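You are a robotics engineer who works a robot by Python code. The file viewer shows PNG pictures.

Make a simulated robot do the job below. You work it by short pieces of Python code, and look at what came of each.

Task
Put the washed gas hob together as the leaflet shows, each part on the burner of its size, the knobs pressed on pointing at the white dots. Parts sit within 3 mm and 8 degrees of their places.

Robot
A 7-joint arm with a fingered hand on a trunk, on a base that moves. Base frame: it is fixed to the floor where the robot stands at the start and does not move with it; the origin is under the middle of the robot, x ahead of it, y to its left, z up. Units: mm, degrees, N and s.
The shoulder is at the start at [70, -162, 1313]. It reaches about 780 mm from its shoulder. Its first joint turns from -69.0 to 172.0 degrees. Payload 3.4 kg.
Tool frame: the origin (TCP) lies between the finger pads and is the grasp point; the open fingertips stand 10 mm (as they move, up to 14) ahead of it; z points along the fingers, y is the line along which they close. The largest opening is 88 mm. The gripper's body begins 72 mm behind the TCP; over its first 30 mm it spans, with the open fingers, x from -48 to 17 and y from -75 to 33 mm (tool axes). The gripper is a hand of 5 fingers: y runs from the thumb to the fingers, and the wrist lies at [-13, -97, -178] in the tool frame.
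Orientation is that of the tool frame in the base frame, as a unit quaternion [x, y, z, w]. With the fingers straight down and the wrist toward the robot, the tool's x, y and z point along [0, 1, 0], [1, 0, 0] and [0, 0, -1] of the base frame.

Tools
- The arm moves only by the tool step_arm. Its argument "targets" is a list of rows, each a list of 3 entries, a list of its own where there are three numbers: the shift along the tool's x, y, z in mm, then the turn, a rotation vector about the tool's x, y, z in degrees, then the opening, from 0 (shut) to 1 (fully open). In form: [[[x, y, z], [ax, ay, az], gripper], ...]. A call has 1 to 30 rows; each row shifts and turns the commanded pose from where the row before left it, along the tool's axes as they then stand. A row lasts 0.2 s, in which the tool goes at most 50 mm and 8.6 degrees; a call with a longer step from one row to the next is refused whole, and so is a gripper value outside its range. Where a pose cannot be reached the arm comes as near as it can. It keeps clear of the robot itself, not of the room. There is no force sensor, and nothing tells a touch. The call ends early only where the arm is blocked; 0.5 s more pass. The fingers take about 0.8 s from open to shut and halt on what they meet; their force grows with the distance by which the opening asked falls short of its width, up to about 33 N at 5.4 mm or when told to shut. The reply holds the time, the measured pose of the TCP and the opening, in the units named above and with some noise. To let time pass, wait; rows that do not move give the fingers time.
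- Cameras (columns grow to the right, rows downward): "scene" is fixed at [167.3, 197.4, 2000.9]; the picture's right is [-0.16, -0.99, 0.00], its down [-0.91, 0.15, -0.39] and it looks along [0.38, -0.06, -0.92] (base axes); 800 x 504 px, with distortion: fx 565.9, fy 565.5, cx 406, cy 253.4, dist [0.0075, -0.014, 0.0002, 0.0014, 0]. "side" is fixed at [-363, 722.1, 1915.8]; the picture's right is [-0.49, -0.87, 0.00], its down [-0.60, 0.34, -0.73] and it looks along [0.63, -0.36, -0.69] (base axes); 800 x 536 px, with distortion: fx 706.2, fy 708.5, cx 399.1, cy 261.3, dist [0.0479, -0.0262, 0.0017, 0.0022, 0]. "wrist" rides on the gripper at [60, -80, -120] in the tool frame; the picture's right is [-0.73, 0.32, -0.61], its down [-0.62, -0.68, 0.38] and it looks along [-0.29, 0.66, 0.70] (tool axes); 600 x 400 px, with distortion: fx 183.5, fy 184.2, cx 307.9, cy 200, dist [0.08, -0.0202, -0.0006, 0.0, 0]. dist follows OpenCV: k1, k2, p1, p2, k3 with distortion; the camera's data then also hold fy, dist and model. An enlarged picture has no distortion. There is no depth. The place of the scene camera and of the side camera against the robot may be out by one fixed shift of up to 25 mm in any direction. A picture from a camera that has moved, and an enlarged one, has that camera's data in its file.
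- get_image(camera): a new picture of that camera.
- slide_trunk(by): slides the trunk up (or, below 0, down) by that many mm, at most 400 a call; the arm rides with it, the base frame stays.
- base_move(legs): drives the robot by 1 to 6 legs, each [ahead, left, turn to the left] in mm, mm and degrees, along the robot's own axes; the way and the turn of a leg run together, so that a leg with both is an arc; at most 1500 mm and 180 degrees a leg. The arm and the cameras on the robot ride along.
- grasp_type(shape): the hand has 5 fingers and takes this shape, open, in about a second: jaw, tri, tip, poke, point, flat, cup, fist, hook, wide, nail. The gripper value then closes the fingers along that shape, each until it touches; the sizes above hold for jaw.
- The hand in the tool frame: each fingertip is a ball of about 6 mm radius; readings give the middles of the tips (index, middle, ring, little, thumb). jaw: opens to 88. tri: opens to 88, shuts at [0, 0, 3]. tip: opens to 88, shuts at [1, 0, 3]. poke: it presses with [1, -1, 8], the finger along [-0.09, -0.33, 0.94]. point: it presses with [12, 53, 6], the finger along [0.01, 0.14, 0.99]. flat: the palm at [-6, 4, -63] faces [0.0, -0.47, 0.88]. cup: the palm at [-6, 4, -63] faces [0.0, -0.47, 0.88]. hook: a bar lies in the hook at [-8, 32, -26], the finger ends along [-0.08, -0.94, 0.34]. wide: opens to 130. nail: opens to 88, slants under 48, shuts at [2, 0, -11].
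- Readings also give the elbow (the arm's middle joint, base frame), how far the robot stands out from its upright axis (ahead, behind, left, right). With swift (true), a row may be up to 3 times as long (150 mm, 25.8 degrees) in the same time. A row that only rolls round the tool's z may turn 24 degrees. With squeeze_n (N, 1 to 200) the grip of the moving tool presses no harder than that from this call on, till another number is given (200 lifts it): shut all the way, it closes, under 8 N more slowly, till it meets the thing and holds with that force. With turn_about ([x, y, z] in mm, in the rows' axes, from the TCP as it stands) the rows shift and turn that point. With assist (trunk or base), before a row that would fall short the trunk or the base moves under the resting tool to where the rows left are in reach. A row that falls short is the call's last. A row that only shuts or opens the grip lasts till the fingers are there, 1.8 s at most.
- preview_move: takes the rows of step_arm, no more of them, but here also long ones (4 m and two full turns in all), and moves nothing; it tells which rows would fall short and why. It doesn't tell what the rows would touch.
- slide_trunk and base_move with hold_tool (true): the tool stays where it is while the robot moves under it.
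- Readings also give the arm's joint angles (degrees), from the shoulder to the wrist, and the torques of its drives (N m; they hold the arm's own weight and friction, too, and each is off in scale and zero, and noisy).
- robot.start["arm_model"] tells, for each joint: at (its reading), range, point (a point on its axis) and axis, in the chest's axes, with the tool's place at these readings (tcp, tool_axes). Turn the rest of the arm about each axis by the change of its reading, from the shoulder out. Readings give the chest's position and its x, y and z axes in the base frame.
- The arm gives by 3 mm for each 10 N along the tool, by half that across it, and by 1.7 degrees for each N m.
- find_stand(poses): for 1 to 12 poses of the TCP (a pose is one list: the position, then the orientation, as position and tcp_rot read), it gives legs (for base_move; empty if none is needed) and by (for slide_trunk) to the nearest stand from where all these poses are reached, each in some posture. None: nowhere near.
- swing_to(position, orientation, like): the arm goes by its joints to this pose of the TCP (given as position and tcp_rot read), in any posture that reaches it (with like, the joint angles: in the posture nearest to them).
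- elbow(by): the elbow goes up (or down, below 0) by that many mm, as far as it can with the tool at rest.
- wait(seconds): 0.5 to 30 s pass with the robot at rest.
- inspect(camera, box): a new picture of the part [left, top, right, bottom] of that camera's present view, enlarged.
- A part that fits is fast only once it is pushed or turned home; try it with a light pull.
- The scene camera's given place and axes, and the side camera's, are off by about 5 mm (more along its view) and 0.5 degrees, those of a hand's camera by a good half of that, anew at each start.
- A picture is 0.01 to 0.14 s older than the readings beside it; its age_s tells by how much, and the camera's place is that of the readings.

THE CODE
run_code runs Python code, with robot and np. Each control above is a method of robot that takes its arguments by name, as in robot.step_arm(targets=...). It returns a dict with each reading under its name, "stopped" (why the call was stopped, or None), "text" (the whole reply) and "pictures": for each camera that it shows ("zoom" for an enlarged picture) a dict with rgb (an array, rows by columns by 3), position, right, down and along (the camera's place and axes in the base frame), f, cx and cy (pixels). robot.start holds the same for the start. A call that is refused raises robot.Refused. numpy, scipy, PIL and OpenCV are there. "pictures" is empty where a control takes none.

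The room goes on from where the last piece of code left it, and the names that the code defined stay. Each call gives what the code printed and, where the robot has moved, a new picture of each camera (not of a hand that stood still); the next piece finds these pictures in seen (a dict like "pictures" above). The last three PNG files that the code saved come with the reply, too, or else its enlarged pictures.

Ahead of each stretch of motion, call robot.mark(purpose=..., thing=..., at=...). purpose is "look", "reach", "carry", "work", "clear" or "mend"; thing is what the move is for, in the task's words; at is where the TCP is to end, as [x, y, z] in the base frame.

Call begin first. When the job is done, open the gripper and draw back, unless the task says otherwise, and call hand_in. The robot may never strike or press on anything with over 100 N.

Request:
begin()

```text
The code runs in /workdir/runs/start0.
time: 0.0
position: [447.5, -391.5, 1121.6]
tcp_rot: [0.707, 0.707, 0.001, -0.001]
gripper_width: 87.8
shape: jaw
fingertips: [[5.3, 48.8, 2.2], [-8.6, 49.7, 2.3], [-22.9, 49.4, -0.1], [-35.3, 47.6, -16.2], [0.8, -50.4, 1.1]]
joint angles: [90.4, 90.2, -92.9, 111.9, -107.0, 53.7, -152.7]
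joint torques: [5.33, -0.31, 5.41, -0.14, -0.2, -0.46, 0.04]
elbow: [97.3, -471.8, 1314.3]
trunk travel left (down, up): [-799.0, 141.0]
robot x, y, heading: [2.6, 0.7, 0.2]
stands out: [511.0, 261.0, 261.0, 533.0]
chest position: [0.5, -2.9, 1313.4]
chest axes: [[1.0, 0.0, -0.0001], [0.0, 1.0, 0.0024], [0.0001, -0.0024, 1.0]]
at 0 s; pictures: scene, wrist, side
```

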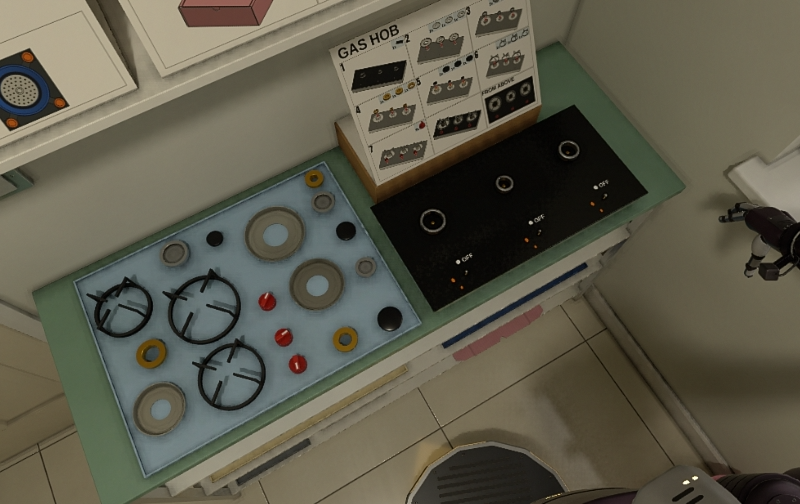

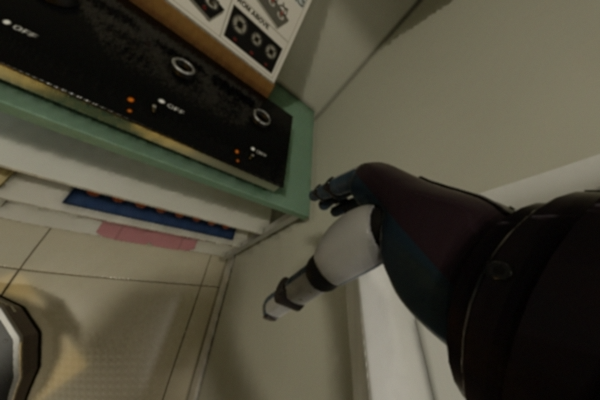

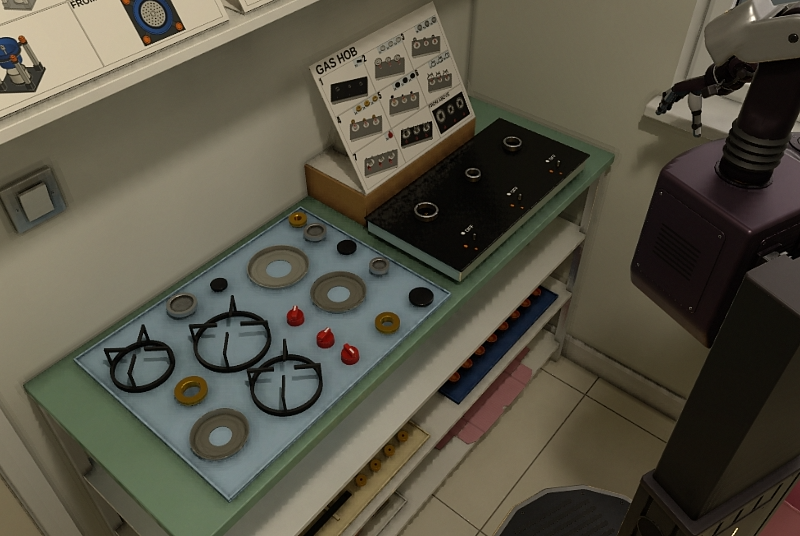

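```python
from PIL import Image
import cv2
print(robot.start.keys())
print(robot.start['arm_model'])
def save(p,name,scale=1):
    im=Image.fromarray(p['rgb'] if isinstance(p,dict) else p)
    if scale!=1: im=im.resize((int(im.width*scale),int(im.height*scale)),Image.LANCZOS)
    im.save(name)
r=robot.inspect(camera='scene',box=[325,0,555,180])
z=r['pictures']['zoom']; print({k:v for k,v in z.items() if k!='rgb'}, z['rgb'].shape)
save(z,'leaf.png')
r=robot.inspect(camera='side',box=[300,0,490,200])
save(r['pictures']['zoom'],'leaf2.png')
print({k:v for k,v in robot.start['pictures']['scene'].items() if k!='rgb'})
```

```text
dict_keys(['stopped', 'text', 'time', 'position', 'tcp_rot', 'gripper_width', 'shape', 'fingertips', 'joint angles', 'joint torques', 'elbow', 'trunk travel left (down, up)', 'robot x, y, heading', 'stands out', 'chest position', 'chest axes', 'pictures', 'arm_model'])
{'at': [90.37, 90.23, -92.93, 111.91, -107.02, 53.74, -152.75], 'range': [[-66.0, 170.0], [-23.0, 147.0], [-147.0, 147.0], [2.0, 144.0], [-164.0, 164.0], [-81.0, 81.0], [-172.0, 172.0]], 'point': [[69.8, -91.9, 0.2], [69.8, -158.5, 0.4], [69.4, -251.1, 0.6], [97.1, -467.5, -0.1], [185.1, -463.2, -4.1], [349.9, -397.6, -11.5], [383.1, -397.8, -55.5]], 'axis': [[0.0, -1.0, 0.0024], [0.0065, -0.0024, -1.0], [-0.0041, -1.0, 0.0024], [0.0445, 0.0022, 0.999], [0.9284, 0.3692, -0.0422], [-0.3658, 0.888, -0.2787], [0.6019, -0.0026, -0.7986]], 'slides': [False, False, False, False, False, False, False], 'tcp': [446.8, -385.6, -189.4], 'tool_axes': [[-0.0002, 1.0, -0.0034], [1.0, 0.0002, 0.0001], [0.0001, -0.0034, -1.0]]}
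{'position': array([ 167.3,  197.4, 2000.9]), 'right': array([-0.1586, -0.9873,  0.    ]), 'down': array([-0.9109,  0.1463, -0.3857]), 'along': array([ 0.3809, -0.0612, -0.9226]), 'f': 1588.4, 'cx': 305.0, 'cy': 711.5, 'age_s': 0.058} (506, 800, 3)
{'position': array([ 167.3,  197.4, 2000.9]), 'right': array([-0.1586, -0.9873,  0.    ]), 'down': array([-0.9109,  0.1463, -0.3857]), 'along': array([ 0.3809, -0.0612, -0.9226]), 'f': 565.9, 'cx': 406.0, 'cy': 253.4, 'fy': 565.5, 'dist': array([ 0.0075, -0.014 ,  0.0002,  0.0014,  0.    ]), 'model': 'radial', 'age_s': 0.058}
at 0 s; pictures: leaf.png, leaf2.png
```

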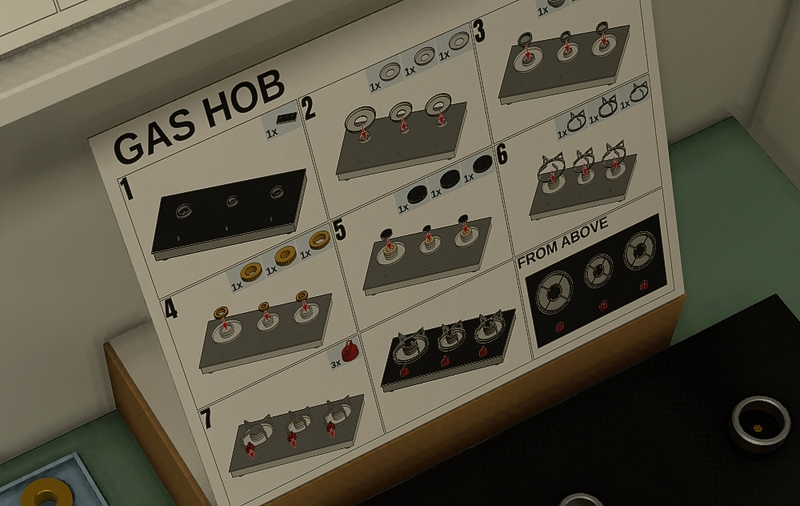

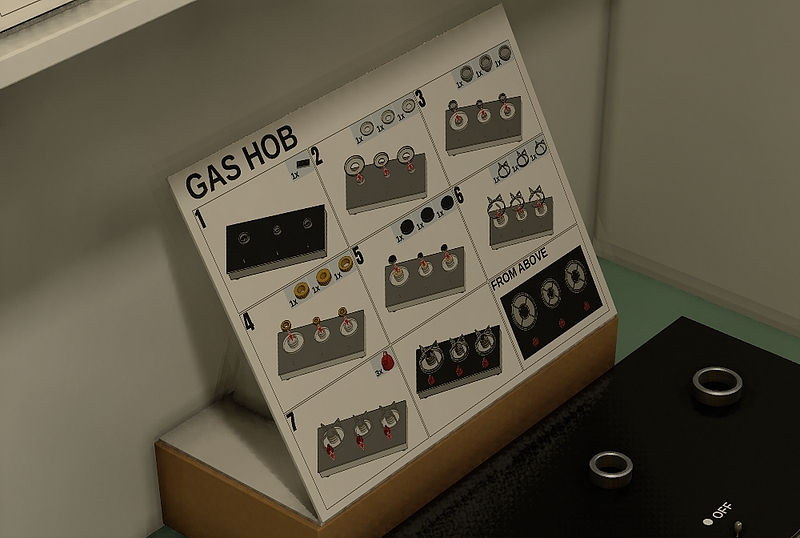

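```python
def zoom(cam,box,name=None):
    r=robot.inspect(camera=cam,box=[int(b) for b in box])
    z=r['pictures']['zoom']
    if name: save(z,name)
    return z
zoom('scene',[425,75,545,150],'a.png')
zoom('scene',[410,0,530,80],'b.png')
zoom('scene',[355,75,475,175],'c.png');
```

```text
at 0 s; pictures: a.png, b.png, c.png
```

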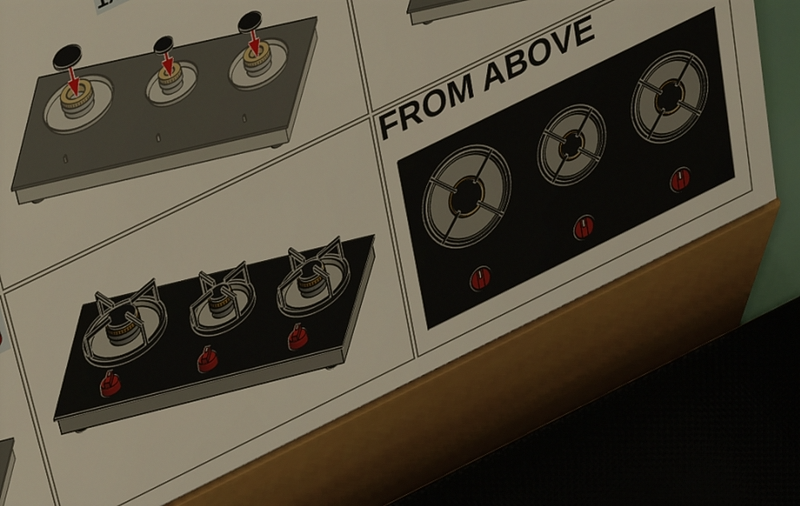

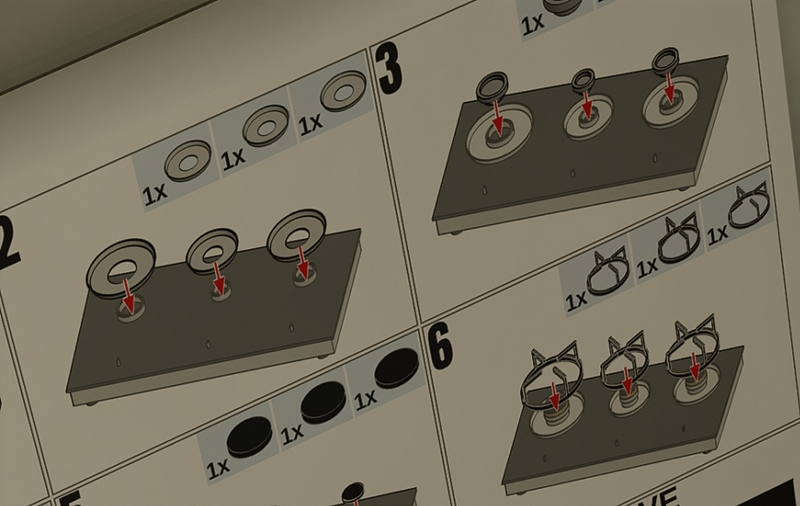

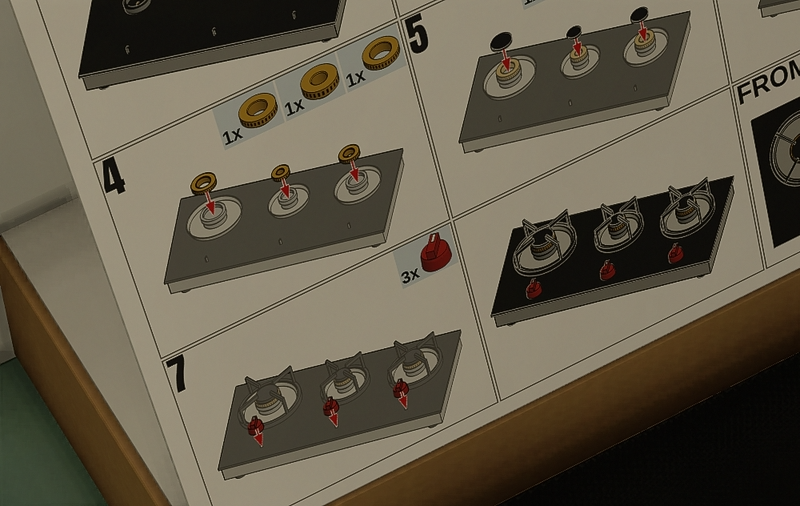

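```python
zoom('scene',[230,155,410,275],'a.png')
zoom('scene',[245,255,425,385],'b.png')
zoom('scene',[75,220,275,350],'c.png');
```

```text
at 0 s; pictures: a.png, b.png, c.png
```

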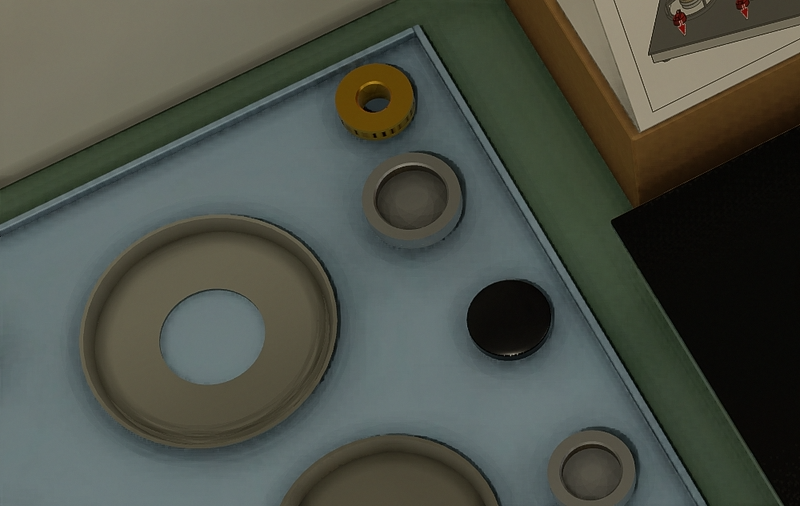

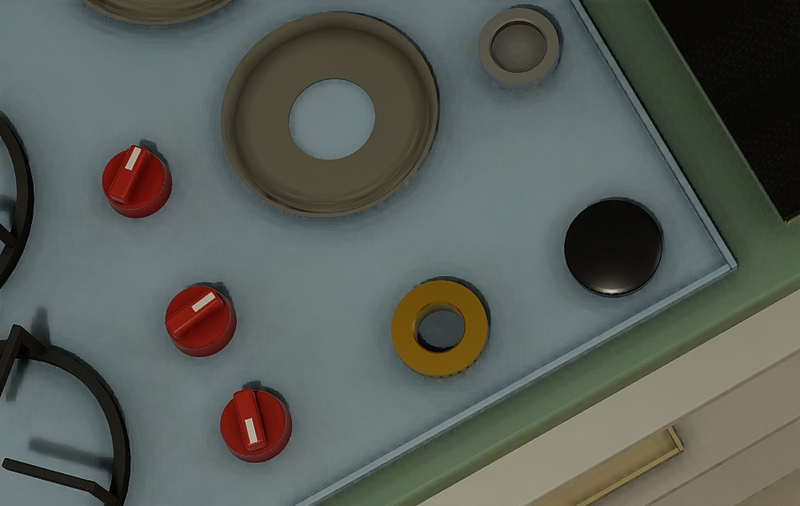

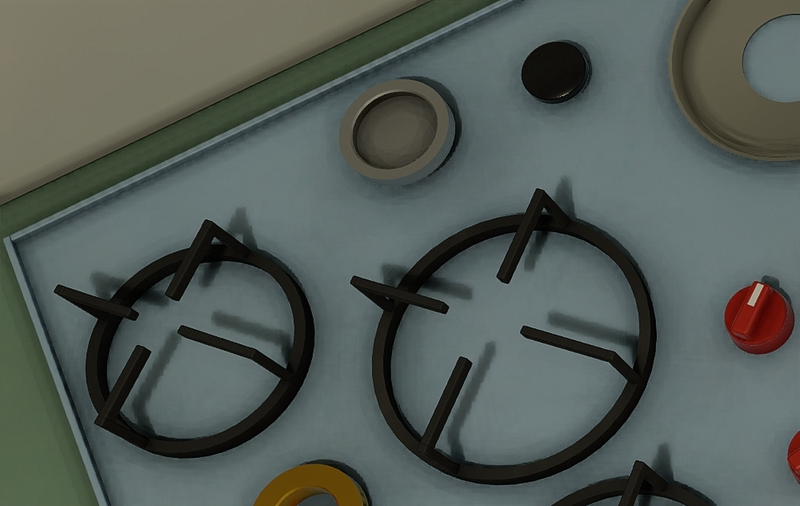

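```python
zoom('scene',[110,325,290,445],'a.png')
zoom('scene',[400,185,550,300],'b.png')
zoom('scene',[490,120,640,250],'c.png');
```

```text
at 0 s; pictures: a.png, b.png, c.png
```

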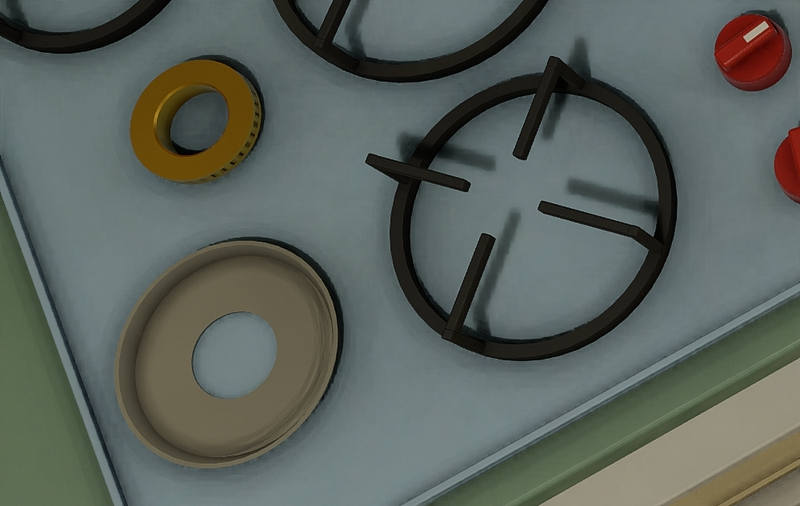

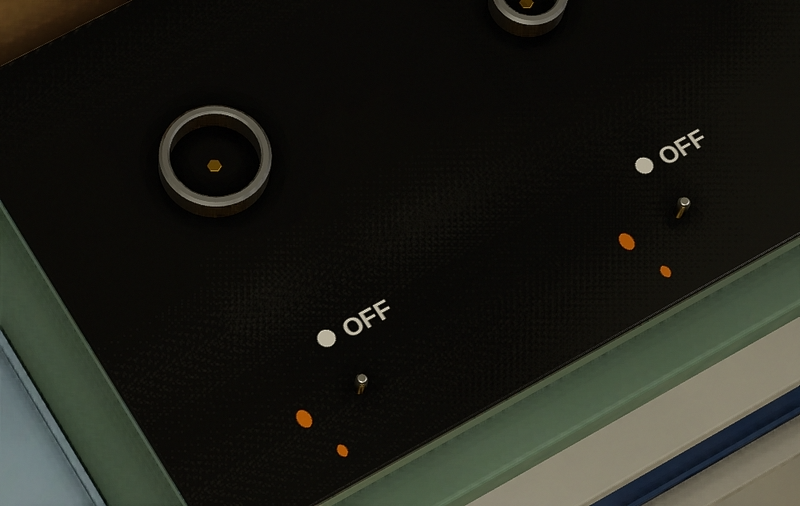

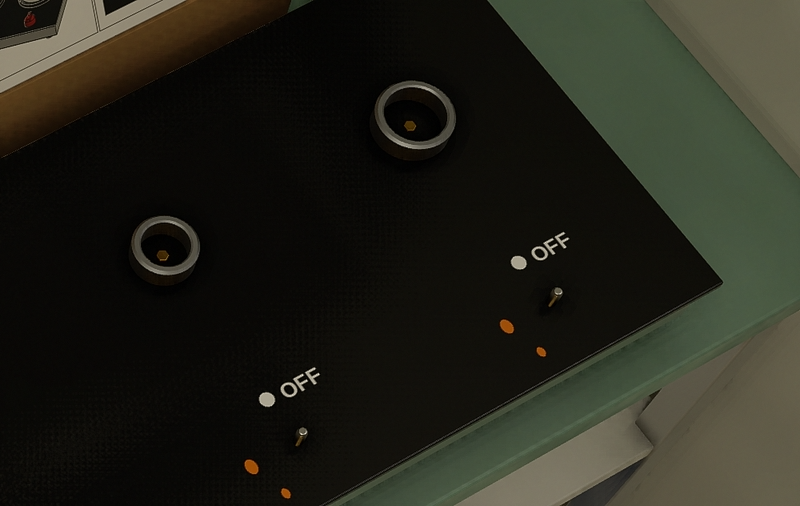

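```python
zoom('side',[265,200,405,300],'a.png')
zoom('side',[275,275,440,380],'b.png')
zoom('side',[95,270,275,410],'c.png');
```

```text
at 0 s; pictures: a.png, b.png, c.png
```

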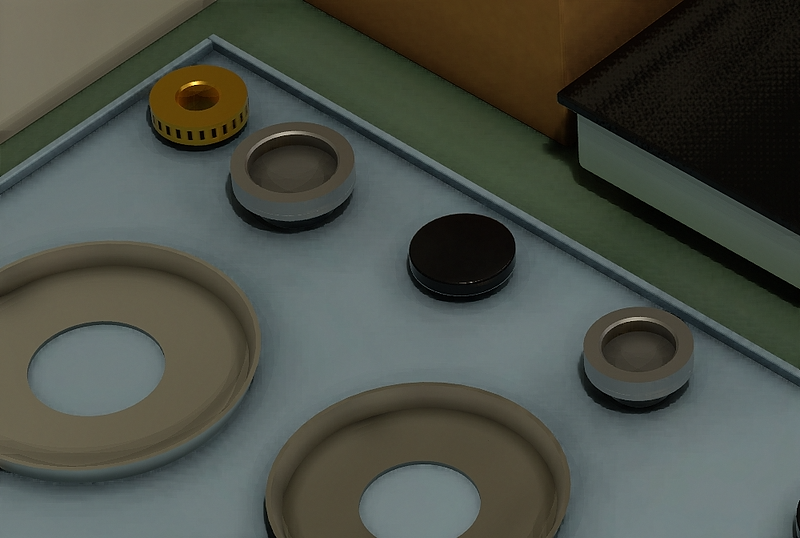

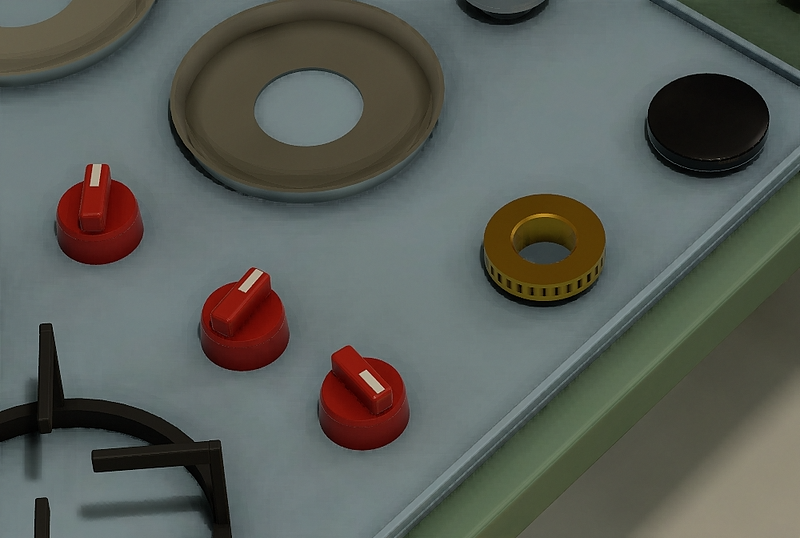

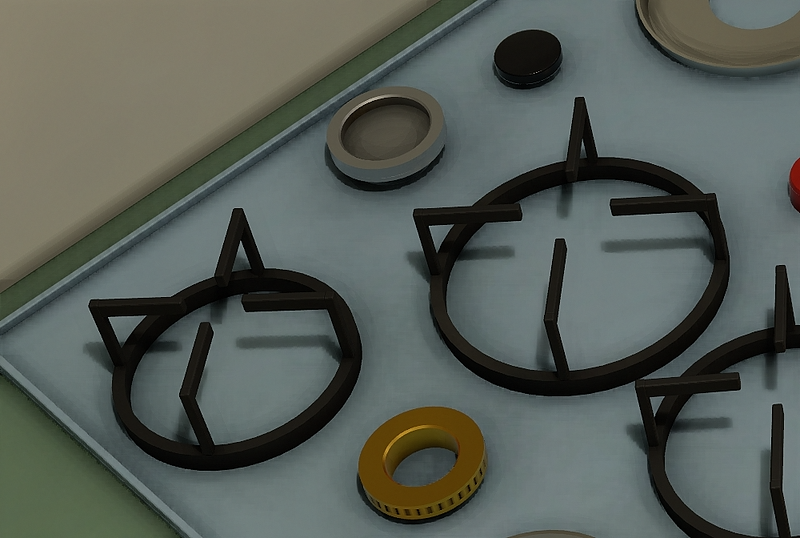

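```python
zoom('side',[395,180,529,270],'a.png')
zoom('side',[455,125,589,215],'b.png')
zoom('side',[160,340,340,470],'c.png');
```

```text
at 0 s; pictures: a.png, b.png, c.png
```

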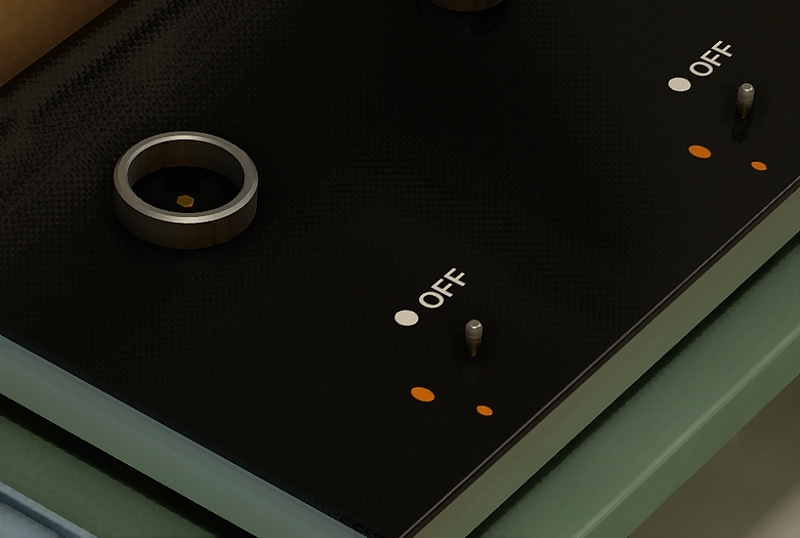

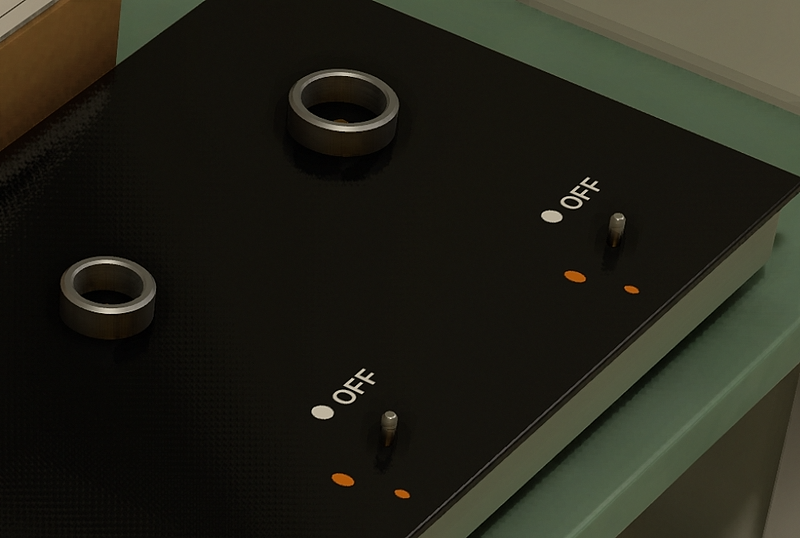

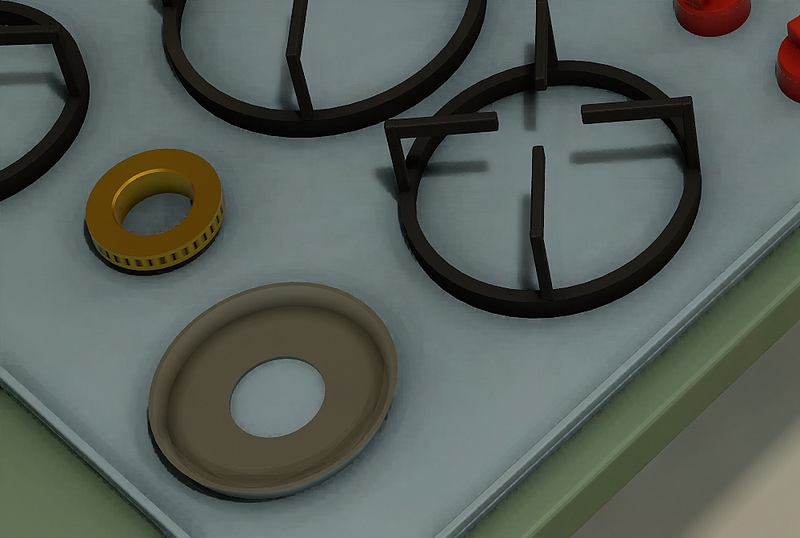

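```python
from scipy.spatial.transform import Rotation as Rot
from scipy.optimize import least_squares
from scipy import ndimage as ndi
np.set_printoptions(precision=2,suppress=True,linewidth=160)
def camR(c):
    R=np.array([c['right'],c['down'],c['along']],float)
    u,s,vt=np.linalg.svd(R); return u@vt
def proj(c,P):
    P=np.atleast_2d(P).astype(float)
    q=(P-c['position'])@camR(c).T
    x=q[:,0]/q[:,2]; y=q[:,1]/q[:,2]
    if 'dist' in c:
        k1,k2,p1,p2,k3=c['dist']; r2=x*x+y*y
        d=1+k1*r2+k2*r2*r2+k3*r2**3
        x,y=x*d+2*p1*x*y+p2*(r2+2*x*x), y*d+p1*(r2+2*y*y)+2*p2*x*y
    return np.stack([c['f']*x+c['cx'],c.get('fy',c['f'])*y+c['cy']],1)
def ray(c,uv):
    uv=np.atleast_2d(uv).astype(float)
    x=(uv[:,0]-c['cx'])/c['f']; y=(uv[:,1]-c['cy'])/c.get('fy',c['f'])
    if 'dist' in c:
        k1,k2,p1,p2,k3=c['dist']; x0,y0=x.copy(),y.copy()
        for i in range(40):
            r2=x*x+y*y; d=1+k1*r2+k2*r2*r2+k3*r2**3
            x,y=(x0-(2*p1*x*y+p2*(r2+2*x*x)))/d,(y0-(p1*(r2+2*y*y)+2*p2*x*y))/d
    d=np.stack([x,y,np.ones_like(x)],1)@camR(c)
    return d/np.linalg.norm(d,axis=1,keepdims=True)
def onz(c,uv,z):
    d=ray(c,uv); t=(z-c['position'][2])/d[:,2]
    return c['position']+d*t[:,None]
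def tri(obs):
    A=np.zeros((3,3));b=np.zeros(3)
    for c,uv in obs:
        d=ray(c,uv)[0]; M=np.eye(3)-np.outer(d,d); A+=M; b+=M@c['position']
    P=np.linalg.solve(A,b)
    e=[np.linalg.norm(np.cross(P-c['position'],ray(c,uv)[0])) for c,uv in obs]
    return P,np.array(e)
S0=robot.start['pictures']['scene']; D0=robot.start['pictures']['side']; W0=robot.start['pictures']['wrist']
pairs={'burnL':((433,220),(426,209)),'burnM':((504.5,183),(473,173)),'burnR':((569,149),(512.5,142)),
'dotL':((458,262),(463,233)),'dotM':((531,223),(509,194)),'dotR':((596,187.5),(547.5,161)),
'bowlL':((275,235),(279,268)),'bowlM':((317,286),(338,294)),'bowlS':((160,409),(222,435)),
'trayfar':((325,161),(303,206)),'traynear':((421,324),(451,293)),'trayleft':((75,281),(75,358)),'traynl':((146,477),(229,499)),
'hobFR':((647,193),(589,154)),'hobBL':((371,208),(366,216)),'hobFL':((435,311),(462,272))}
for k,(a,b) in pairs.items():
    print(k,*tri([(S0,a),(D0,b)]))
```

```text
burnL [688.04  55.25 904.52] [0.46 0.46]
burnM [ 756.33 -118.89  897.68] [0.58 0.58]
burnR [ 824.07 -286.86  890.9 ] [1.01 1.01]
dotL [588.69  19.34 892.48] [0.86 0.86]
dotM [ 656.13 -155.56  887.25] [1.81 1.81]
dotR [ 721.79 -322.21  882.21] [2.38 2.38]
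bowlL [732.8  402.65 848.36] [1.16 1.16]
bowlM [599.77 323.23 845.24] [0.45 0.45]
bowlS [387.78 650.73 855.84] [1.88 1.88]
trayfar [905.41 270.87 848.5 ] [2.89 2.89]
traynear [480.25 116.67 849.99] [1.64 1.64]
trayleft [689.74 835.45 853.7 ] [0.94 0.94]
traynl [267.41 678.42 855.02] [0.5 0.5]
hobFR [ 688.44 -426.88  887.17] [3.45 3.45]
hobBL [740.06 182.41 899.07] [0.51 0.51]
hobFL [491.91  85.55 886.86] [0.46 0.46]
at 0 s; pictures: none, as the robot has not moved
```

```python
def zpx(cam,u,v,w=133,name=None):
    H=504 if cam=='scene' else 536
    h=w*H/800
    l=min(max(u-w/2,0),800-w); t=min(max(v-h/2,0),H-h)
    return zoom(cam,[round(l),round(t),round(l)+w,round(t)+int(h)],name)
z=zpx('scene',458,262); print({k:v for k,v in z.items() if k!='rgb'},z['rgb'].shape)
z2=zpx('side',463,233); print({k:v for k,v in z2.items() if k!='rgb'},z2['rgb'].shape)
def mosaic(cam,C0,box,F=None):
    # virtual pinhole camera at 6x
    F=F or C0['f']*6
    l,t,r,b=box
    V=dict(position=C0['position'],right=C0['right'],down=C0['down'],along=C0['along'],f=F,cx=(C0['cx']-l)*6,cy=(C0['cy']-t)*6)
    Wd,Hd=(r-l)*6,(b-t)*6
    acc=np.zeros((Hd,Wd,3),np.float32); wt=np.zeros((Hd,Wd),np.float32)
    us=np.linspace(l+60,r-60,int(np.ceil((r-l-120)/110))+1); vs=np.linspace(t+36,b-36,int(np.ceil((b-t-72)/66))+1)
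    for u in us:
        for v in vs:
            z=zpx(cam,u,v); s=F/z['f']
            M=np.array([[s,0,V['cx']-s*z['cx']],[0,s,V['cy']-s*z['cy']]])
            h,w=z['rgb'].shape[:2]
            m=np.minimum.outer(np.minimum(np.arange(h),np.arange(h)[::-1]),np.minimum(np.arange(w),np.arange(w)[::-1])).astype(np.float32).clip(0,40)
            mm=cv2.warpAffine(m,M,(Wd,Hd)); acc+=cv2.warpAffine(z['rgb'].astype(np.float32),M,(Wd,Hd))*mm[...,None]; wt+=mm
    V['rgb']=(acc/np.maximum(wt,1e-3)[...,None]).clip(0,255).astype(np.uint8)
    return V
import time
t0=time.time()
MS=mosaic('scene',S0,[20,0,700,504]); MD=mosaic('side',D0,[20,0,640,536]); print(time.time()-t0)
save(MS,'a.png',0.3); save(MD,'b.png',0.3)
```

```text
{'position': array([ 167.3,  197.4, 2000.9]), 'right': array([-0.16, -0.99,  0.  ]), 'down': array([-0.91,  0.15, -0.39]), 'along': array([ 0.38, -0.06, -0.92]), 'f': 3408.8, 'cx': 84.1, 'cy': 204.0, 'age_s': 0.058} (506, 800, 3)
{'position': array([-363. ,  722.1, 1915.8]), 'right': array([-0.49, -0.87,  0.  ]), 'down': array([-0.6 ,  0.34, -0.73]), 'along': array([ 0.63, -0.36, -0.69]), 'f': 4259.0, 'cx': 18.6, 'cy': 442.0, 'age_s': 0.08} (538, 800, 3)
272.89359402656555
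at 0 s; pictures: a.png, b.png
```

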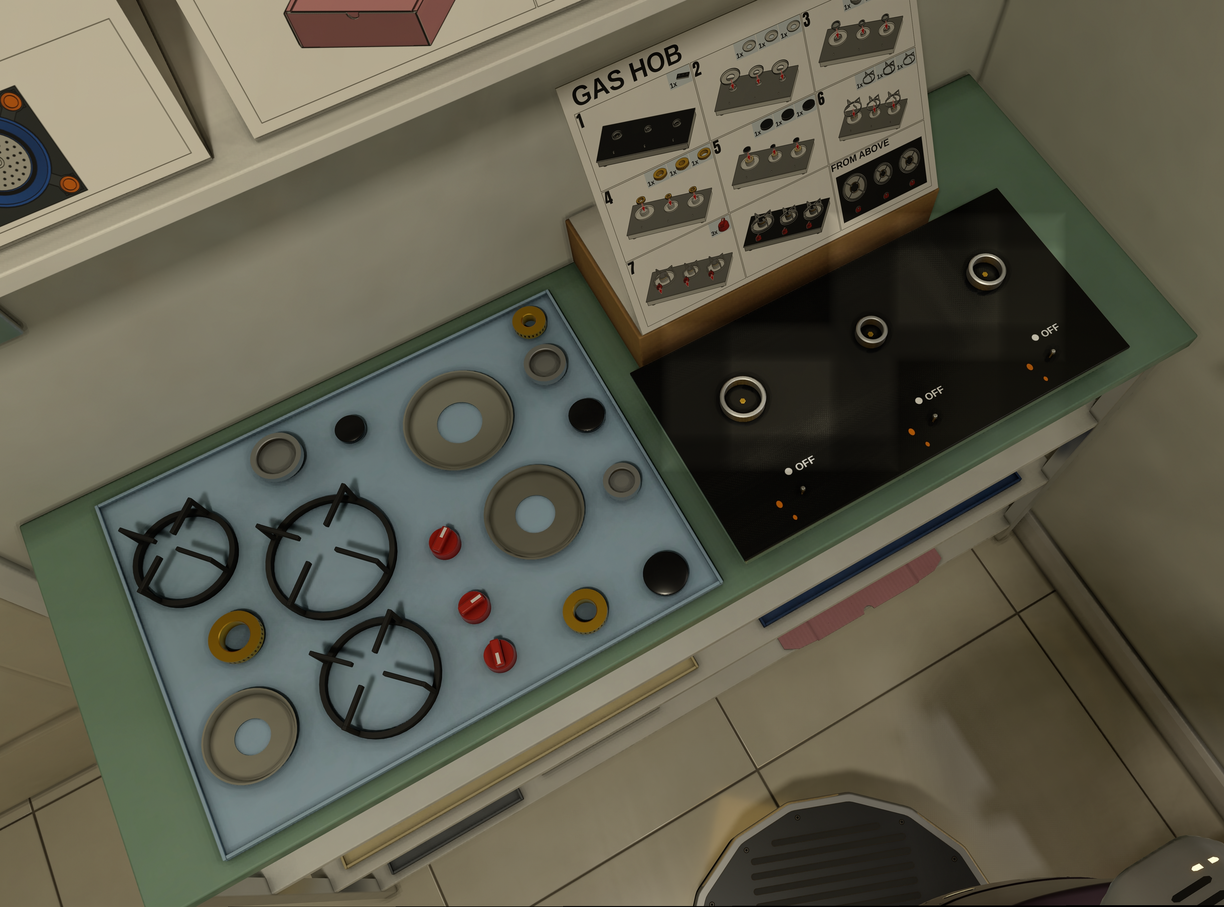

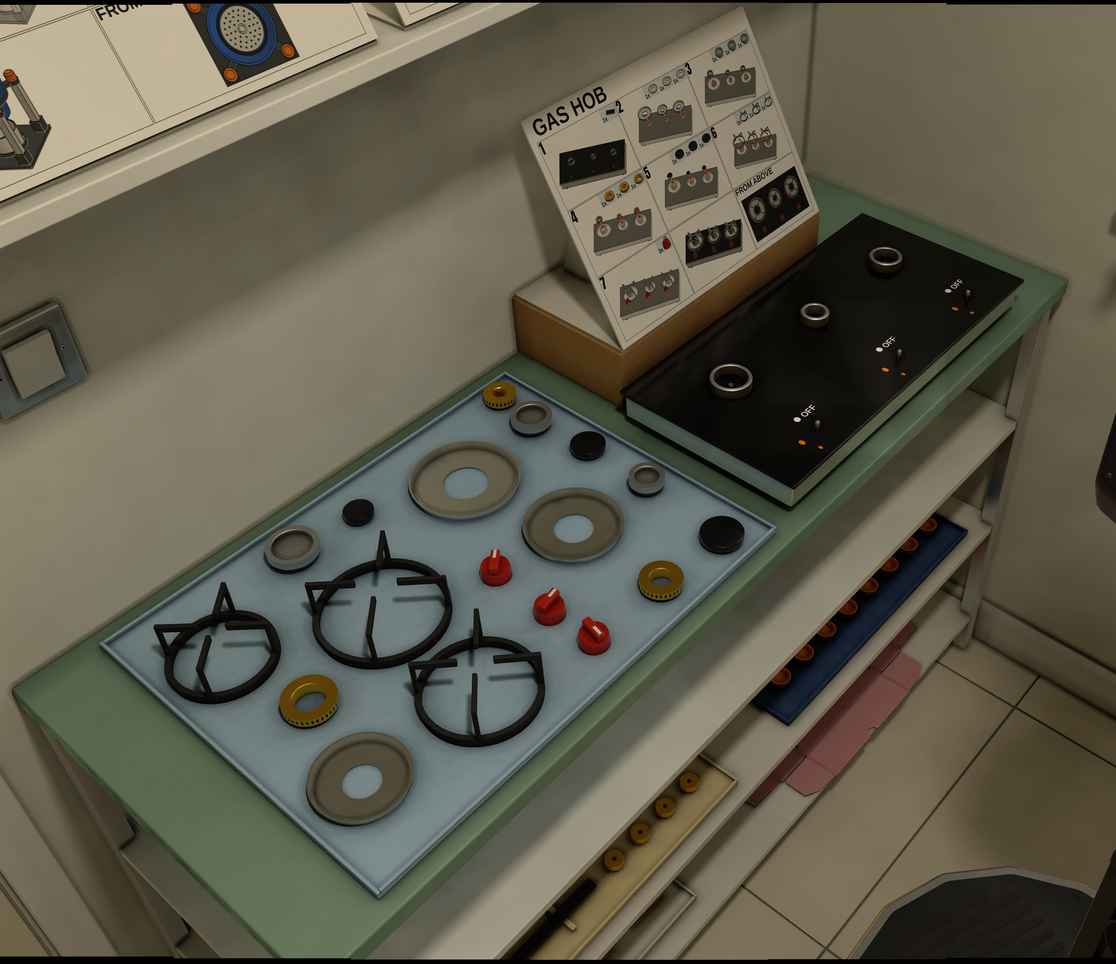

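```python
import pickle; pickle.dump((MS,MD),open('mos.pkl','wb'))
def crop(M,uv,r,name,scale=1,gain=1.0):
    u,v=int(uv[0]),int(uv[1]); a=M['rgb'][max(v-r,0):v+r,max(u-r,0):u+r]
    a=(255*(a/255.)**(1/gain)).astype(np.uint8)
    save(a,name,scale)
def blob(M,uv,r=30,tol=0.5):
    u,v=int(round(uv[0])),int(round(uv[1])); a=M['rgb'][v-r:v+r+1,u-r:u+r+1].astype(float).sum(2)
    a=ndi.gaussian_filter(a,0.7)
    c=a[r-8:r+9,r-8:r+9]; i=np.unravel_index(c.argmax(),c.shape); pk=c.max(); bg=np.median(a)
    lab,n=ndi.label(a>bg+(pk-bg)*tol); m=lab==lab[i[0]+r-8,i[1]+r-8]
    m=ndi.binary_dilation(m,iterations=2); w=np.clip((a-bg)/(pk*0.9-bg),0,1)*m
    cy,cx=ndi.center_of_mass(w); return np.array([u-r+cx,v-r+cy])
k=1/0.3
dots={'dL':((788.5,471),(797,419.5)),'dM':((919,400.5),(879,349.5)),'dR':((1035,337.5),(948,290.5)),
'oL1':((779.5,504),(802,442.5)),'oL2':((795,517.5),(820.5,447.5)),'oM1':((911.5,432),(885,370)),'oM2':((927.5,444),(903,374)),
'oR1':((1029.5,367),(955,309)),'oR2':((1045.5,378.5),(972,312.5))}
OBS={}
for n,(a,b) in dots.items():
    OBS[n]=(blob(MS,np.array(a)*k+1),blob(MD,np.array(b)*k+1)); print(n,OBS[n],*tri([(MS,OBS[n][0]),(MD,OBS[n][1])]))
# leaflet by SIFT
sift=cv2.SIFT_create(6000)
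def feats(M,poly):
    g=cv2.cvtColor(M['rgb'],cv2.COLOR_RGB2GRAY); m=np.zeros_like(g); cv2.fillPoly(m,[np.int32(np.array(poly)*k)],255)
    return sift.detectAndCompute(g,m)
ka,da=feats(MS,[(565,92),(800,2),(912,2),(930,185),(648,325)]); kb,db=feats(MD,[(528,125),(740,15),(812,212),(625,340)])
ms=[m for m,n in cv2.BFMatcher().knnMatch(da,db,k=2) if m.distance<0.75*n.distance]
pa=np.array([ka[m.queryIdx].pt for m in ms]); pb=np.array([kb[m.trainIdx].pt for m in ms])
Hh,inl=cv2.findHomography(pa,pb,cv2.RANSAC,1.5); print(len(ms),inl.sum())
LP=(pa[inl[:,0]>0],pb[inl[:,0]>0])
ka,da=feats(MS,[(0,85),(40,85),(95,190),(0,230)]); kb,db=feats(MD,[(180,3),(270,3),(302,55),(228,88)])
ms=[m for m,n in cv2.BFMatcher().knnMatch(da,db,k=2) if m.distance<0.8*n.distance]
print(len(ms))
crop(MS,(1018*k,613*k),150,'a.png',2,1.3); crop(MD,(1016*k,709*k),150,'b.png',2,1.3)
```

```text
dL (array([2628.23, 1570.89]), array([2656.99, 1399.31])) [589.54  18.96 891.32] [0.88 0.88]
dM (array([3062.45, 1335.56]), array([2930.58, 1165.65])) [ 657.24 -155.2   886.8 ] [1.54 1.54]
dR (array([3450.66, 1124.86]), array([3159.99,  969.82])) [ 721.92 -321.28  882.34] [2.16 2.16]
oL1 (array([2597.81, 1681.01]), array([2673.23, 1475.86])) [550.49  37.6  892.37] [0.99 0.99]
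oL2 (array([2650.  , 1724.43]), array([2735.23, 1492.11])) [532.08  22.97 892.42] [1.16 1.16]
oM1 (array([3038.53, 1439.37]), array([2950.85, 1232.89])) [ 617.93 -136.24  887.98] [1.67 1.67]
oM2 (array([3091.62, 1480.22]), array([3010.19, 1247.18])) [ 599.46 -151.    888.02] [1.83 1.83]
oR1 (array([3432.35, 1222.96]), array([3183.29, 1029.87])) [ 682.49 -302.17  883.44] [2.25 2.25]
oR2 (array([3485.42, 1262.09]), array([3239.74, 1042.92])) [ 663.77 -316.65  883.56] [2.45 2.45]
512 297
38
at 0 s; pictures: a.png, b.png
```

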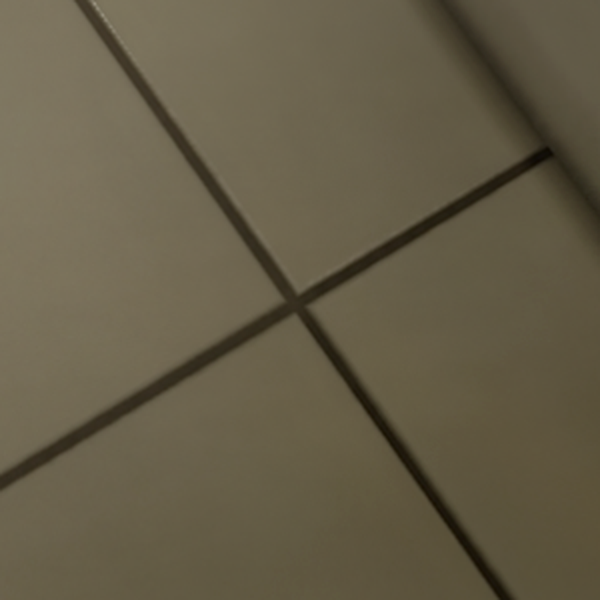

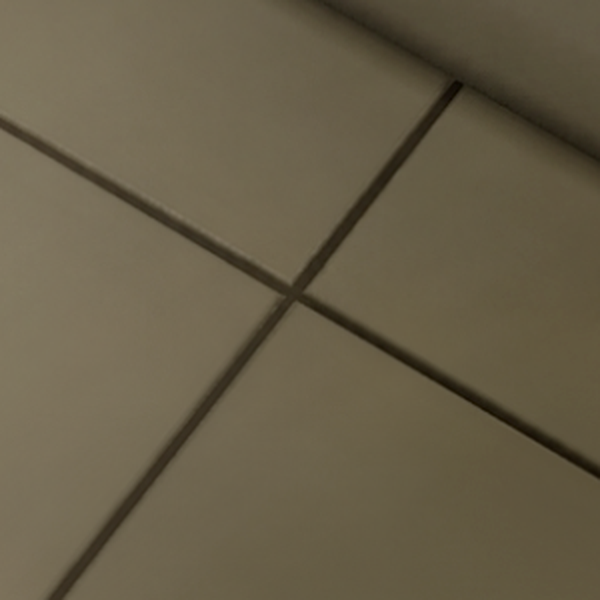

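```python
OBS['t1']=(np.array([int(1018*k)-150+296/2-0.25,int(613*k)-150+303/2-0.25]),np.array([int(1016*k)-150+293/2-0.25,int(709*k)-150+294/2-0.25]))
def circ(c,r,n=120,a0=0,a1=360):
    a=np.radians(np.linspace(a0,a1,n,endpoint=False)); return np.asarray(c,float)+r*np.stack([np.cos(a),np.sin(a),0*a],1)
def edge_pts(M,pts,w=8,chan=None,sign=0,thr=1.0,sig=0.8,closed=True):
    # pts closed curve in the image; search along normal (outward)
    t=np.gradient(pts,axis=0); n=np.stack([t[:,1],-t[:,0]],1); n/=np.linalg.norm(n,axis=1,keepdims=True)
    if np.mean(np.sum(n*(pts-pts.mean(0)),1))<0: n=-n
    s=np.arange(-w-3,w+3.01,0.25); G=pts[:,None,:]+n[:,None,:]*s[None,:,None]
    x0,y0=np.floor(G.reshape(-1,2).min(0)).astype(int)-5; x1,y1=np.ceil(G.reshape(-1,2).max(0)).astype(int)+5
    x0=max(x0,0);y0=max(y0,0)
    sub=M['rgb'][y0:y1,x0:x1].astype(float)
    ch=[sub[...,i] for i in range(3)] if chan is None else [sub@np.array(chan,float)]
    g=[np.gradient(ndi.map_coordinates(ndi.gaussian_filter(c,sig),[G[...,1]-y0,G[...,0]-x0],order=3,mode='nearest'),0.25,axis=1) for c in ch]
    if sign==0: g=np.sqrt(sum(x*x for x in g))
    else: g=sign*sum(g)
    g[:,:12]=0; g[:,-12:]=0
    i=g.argmax(1); v=g.max(1); ok=(v>thr)&(i>12)&(i<len(s)-13)
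    return (pts+n*s[i][:,None])[ok]
def fit_on_z(M,e,z,c0=None):
    P=onz(M,e,z)[:,:2]; c=P.mean(0) if c0 is None else np.array(c0[:2]); r=np.linalg.norm(P-c,axis=1).mean()
    f=least_squares(lambda p:np.linalg.norm(P-p[:2],axis=1)-p[2],[*c,r],loss='cauchy',f_scale=0.25)
    return f.x,np.median(np.abs(f.fun))
holes={'L':((460,423),(465,483)),'M':((535.5,514),(574,529)),'S':((252.5,736.5),(363,781.5))}
for n,ab in holes.items():
    o=[]
    for M,a in zip((MS,MD),ab):
        uv=np.array(a)*k+1; c=onz(M,uv,848)[0]; r={'L':28,'M':24,'S':21}[n]
        for w in (16,5):
            e=edge_pts(M,proj(M,circ(c,r)),w,chan=[-1,0,1],sign=-1)
            p,res=fit_on_z(M,e,848); c=np.array([p[0],p[1],848]); r=p[2]
        print(n,p,res,len(e)); o.append(proj(M,c)[0])
    OBS['h'+n]=tuple(o)
crop(MS,(757*k,769*k),100,'a.png',3,1.3); crop(MD,(826*k,930*k),100,'b.png',3,1.3)
pa=np.array([ka[m.queryIdx].pt for m in ms]); pb=np.array([kb[m.trainIdx].pt for m in ms])
Hh,inl=cv2.findHomography(pa,pb,cv2.RANSAC,1.5); print(inl.sum()); UP=(pa[inl[:,0]>0],pb[inl[:,0]>0])
```

```text
L [734.48 402.6   28.  ] 0.01032450491228154 120
L [731.12 403.21  27.7 ] 0.0033887826155982737 120
M [599.57 321.76  23.98] 0.009392301539007164 120
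M [597.85 322.95  23.7 ] 0.0037760397786428257 120
S [389.98 654.29  19.87] 0.006838043963256268 120
S [391.5  652.02  19.71] 0.003123150310512912 120
9
at 0 s; pictures: a.png, b.png
```

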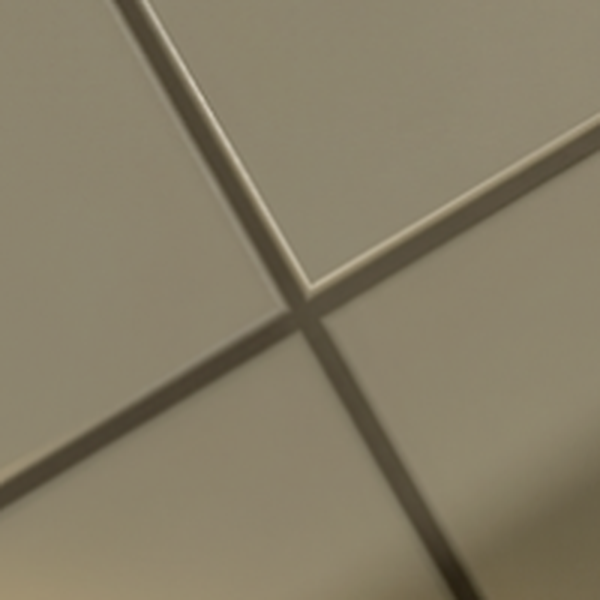

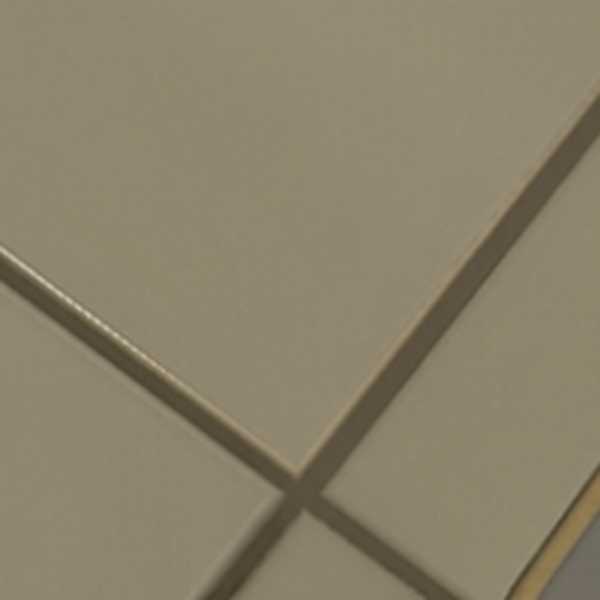

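```python
OBS['t2']=(np.array([int(757*k)-100+304/3-0.33,int(769*k)-100+311/3-0.33]),np.array([int(826*k)-100+302/3-0.33,int(930*k)-100+495/3-0.33]))
def adj(c,p):
    c=dict(c); R=Rot.from_rotvec(np.radians(p[3:6])).as_matrix(); A=camR(c)@R.T
    c['position']=np.asarray(c['position'])+p[:3]; c['right'],c['down'],c['along']=A; return c
def tri2(ca,ua,cb,ub):
    da=ray(ca,ua); db=ray(cb,ub); n=np.cross(da,db); nn=np.linalg.norm(n,axis=1); w=cb['position']-ca['position']
    ta=np.sum(np.cross(w,db)*n,1)/nn**2; tb=np.sum(np.cross(w,da)*n,1)/nn**2
    return (ca['position']+da*ta[:,None]+cb['position']+db*tb[:,None])/2, (n@w)/nn
names=list(OBS); UA=np.array([OBS[n][0] for n in names]); UB=np.array([OBS[n][1] for n in names])
MSn={k_:v for k_,v in MS.items() if k_!='rgb'}; MDn={k_:v for k_,v in MD.items() if k_!='rgb'}
def res_fixed(pS,pD,verbose=False):
    a=adj(MSn,pS); b=adj(MDn,pD); P,e=tri2(a,UA,b,UB); d=dict(zip(names,P))
    zd=np.array([d[n][2] for n in dots]); zh=np.array([d['h'+n][2] for n in 'LMS'])
    PL,el=tri2(a,LP[0],b,LP[1]); PU,eu=tri2(a,UP[0],b,UP[1])
    if verbose:
        for n,p,x in zip(names,P,e): print(n,p,round(x,2))
        print('leaf',el.mean(),el.std(),'up',eu)
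    return np.concatenate([e/0.12,(zd-zd.mean())/0.15,(zh-zh.mean())/0.15,el/1.2,eu/0.5,[(d['t1'][2]-d['t2'][2])/1.5]]),d
def res(p):
    r,d=res_fixed(p[:6],p[6:12])
    return np.concatenate([r,(p[:3]-p[12:15])/4,(p[6:9]-p[12:15])/4,p[3:6]/0.35,p[9:12]/0.35,p[12:15]/12,[(d['t1'][2]+d['t2'][2])/2/2]])
f=least_squares(res,np.zeros(15)); print(f.x,f.cost); res_fixed(f.x[:6],f.x[6:12],True); CAL=f.x.copy()
zh1=zpx('scene',755,240,name='a.png'); zh2=zpx('side',690,105,name='b.png')
zw=zoom('wrist',[0,0,300,200],'c.png')
```

```text
[  0.99  -2.32 -14.49   0.46  -0.08   0.08  -0.99   2.32  -1.26  -0.05  -0.16   0.02  -0.    -0.    -7.46] 14.832160089986077
dL [580.09  30.16 906.26] 0.05
dM [ 643.26 -137.78  906.29] -0.04
dR [ 702.85 -296.27  906.42] 0.06
oL1 [542.4   48.02 906.27] 0.02
oL2 [524.37  33.65 906.24] 0.0
oM1 [ 605.62 -119.92  906.31] -0.1
oM2 [ 587.62 -134.36  906.24] -0.07
oR1 [ 665.41 -278.6   906.25] 0.08
oR2 [ 647.29 -292.74  906.19] 0.06
t1 [ 555.44 -496.47    0.71] -0.14
hL [726.94 406.66 855.93] -0.11
hM [594.15 326.93 855.97] -0.1
hS [388.32 654.08 856.01] -0.06
t2 [343.77  65.19  -0.3 ] 0.2
leaf 0.02085072188651023 0.17632985284275998 up [ 0.16  0.16 -0.5   0.16  0.19  0.14  0.61  0.39  0.39]
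at 0 s; pictures: a.png, b.png, c.png
```

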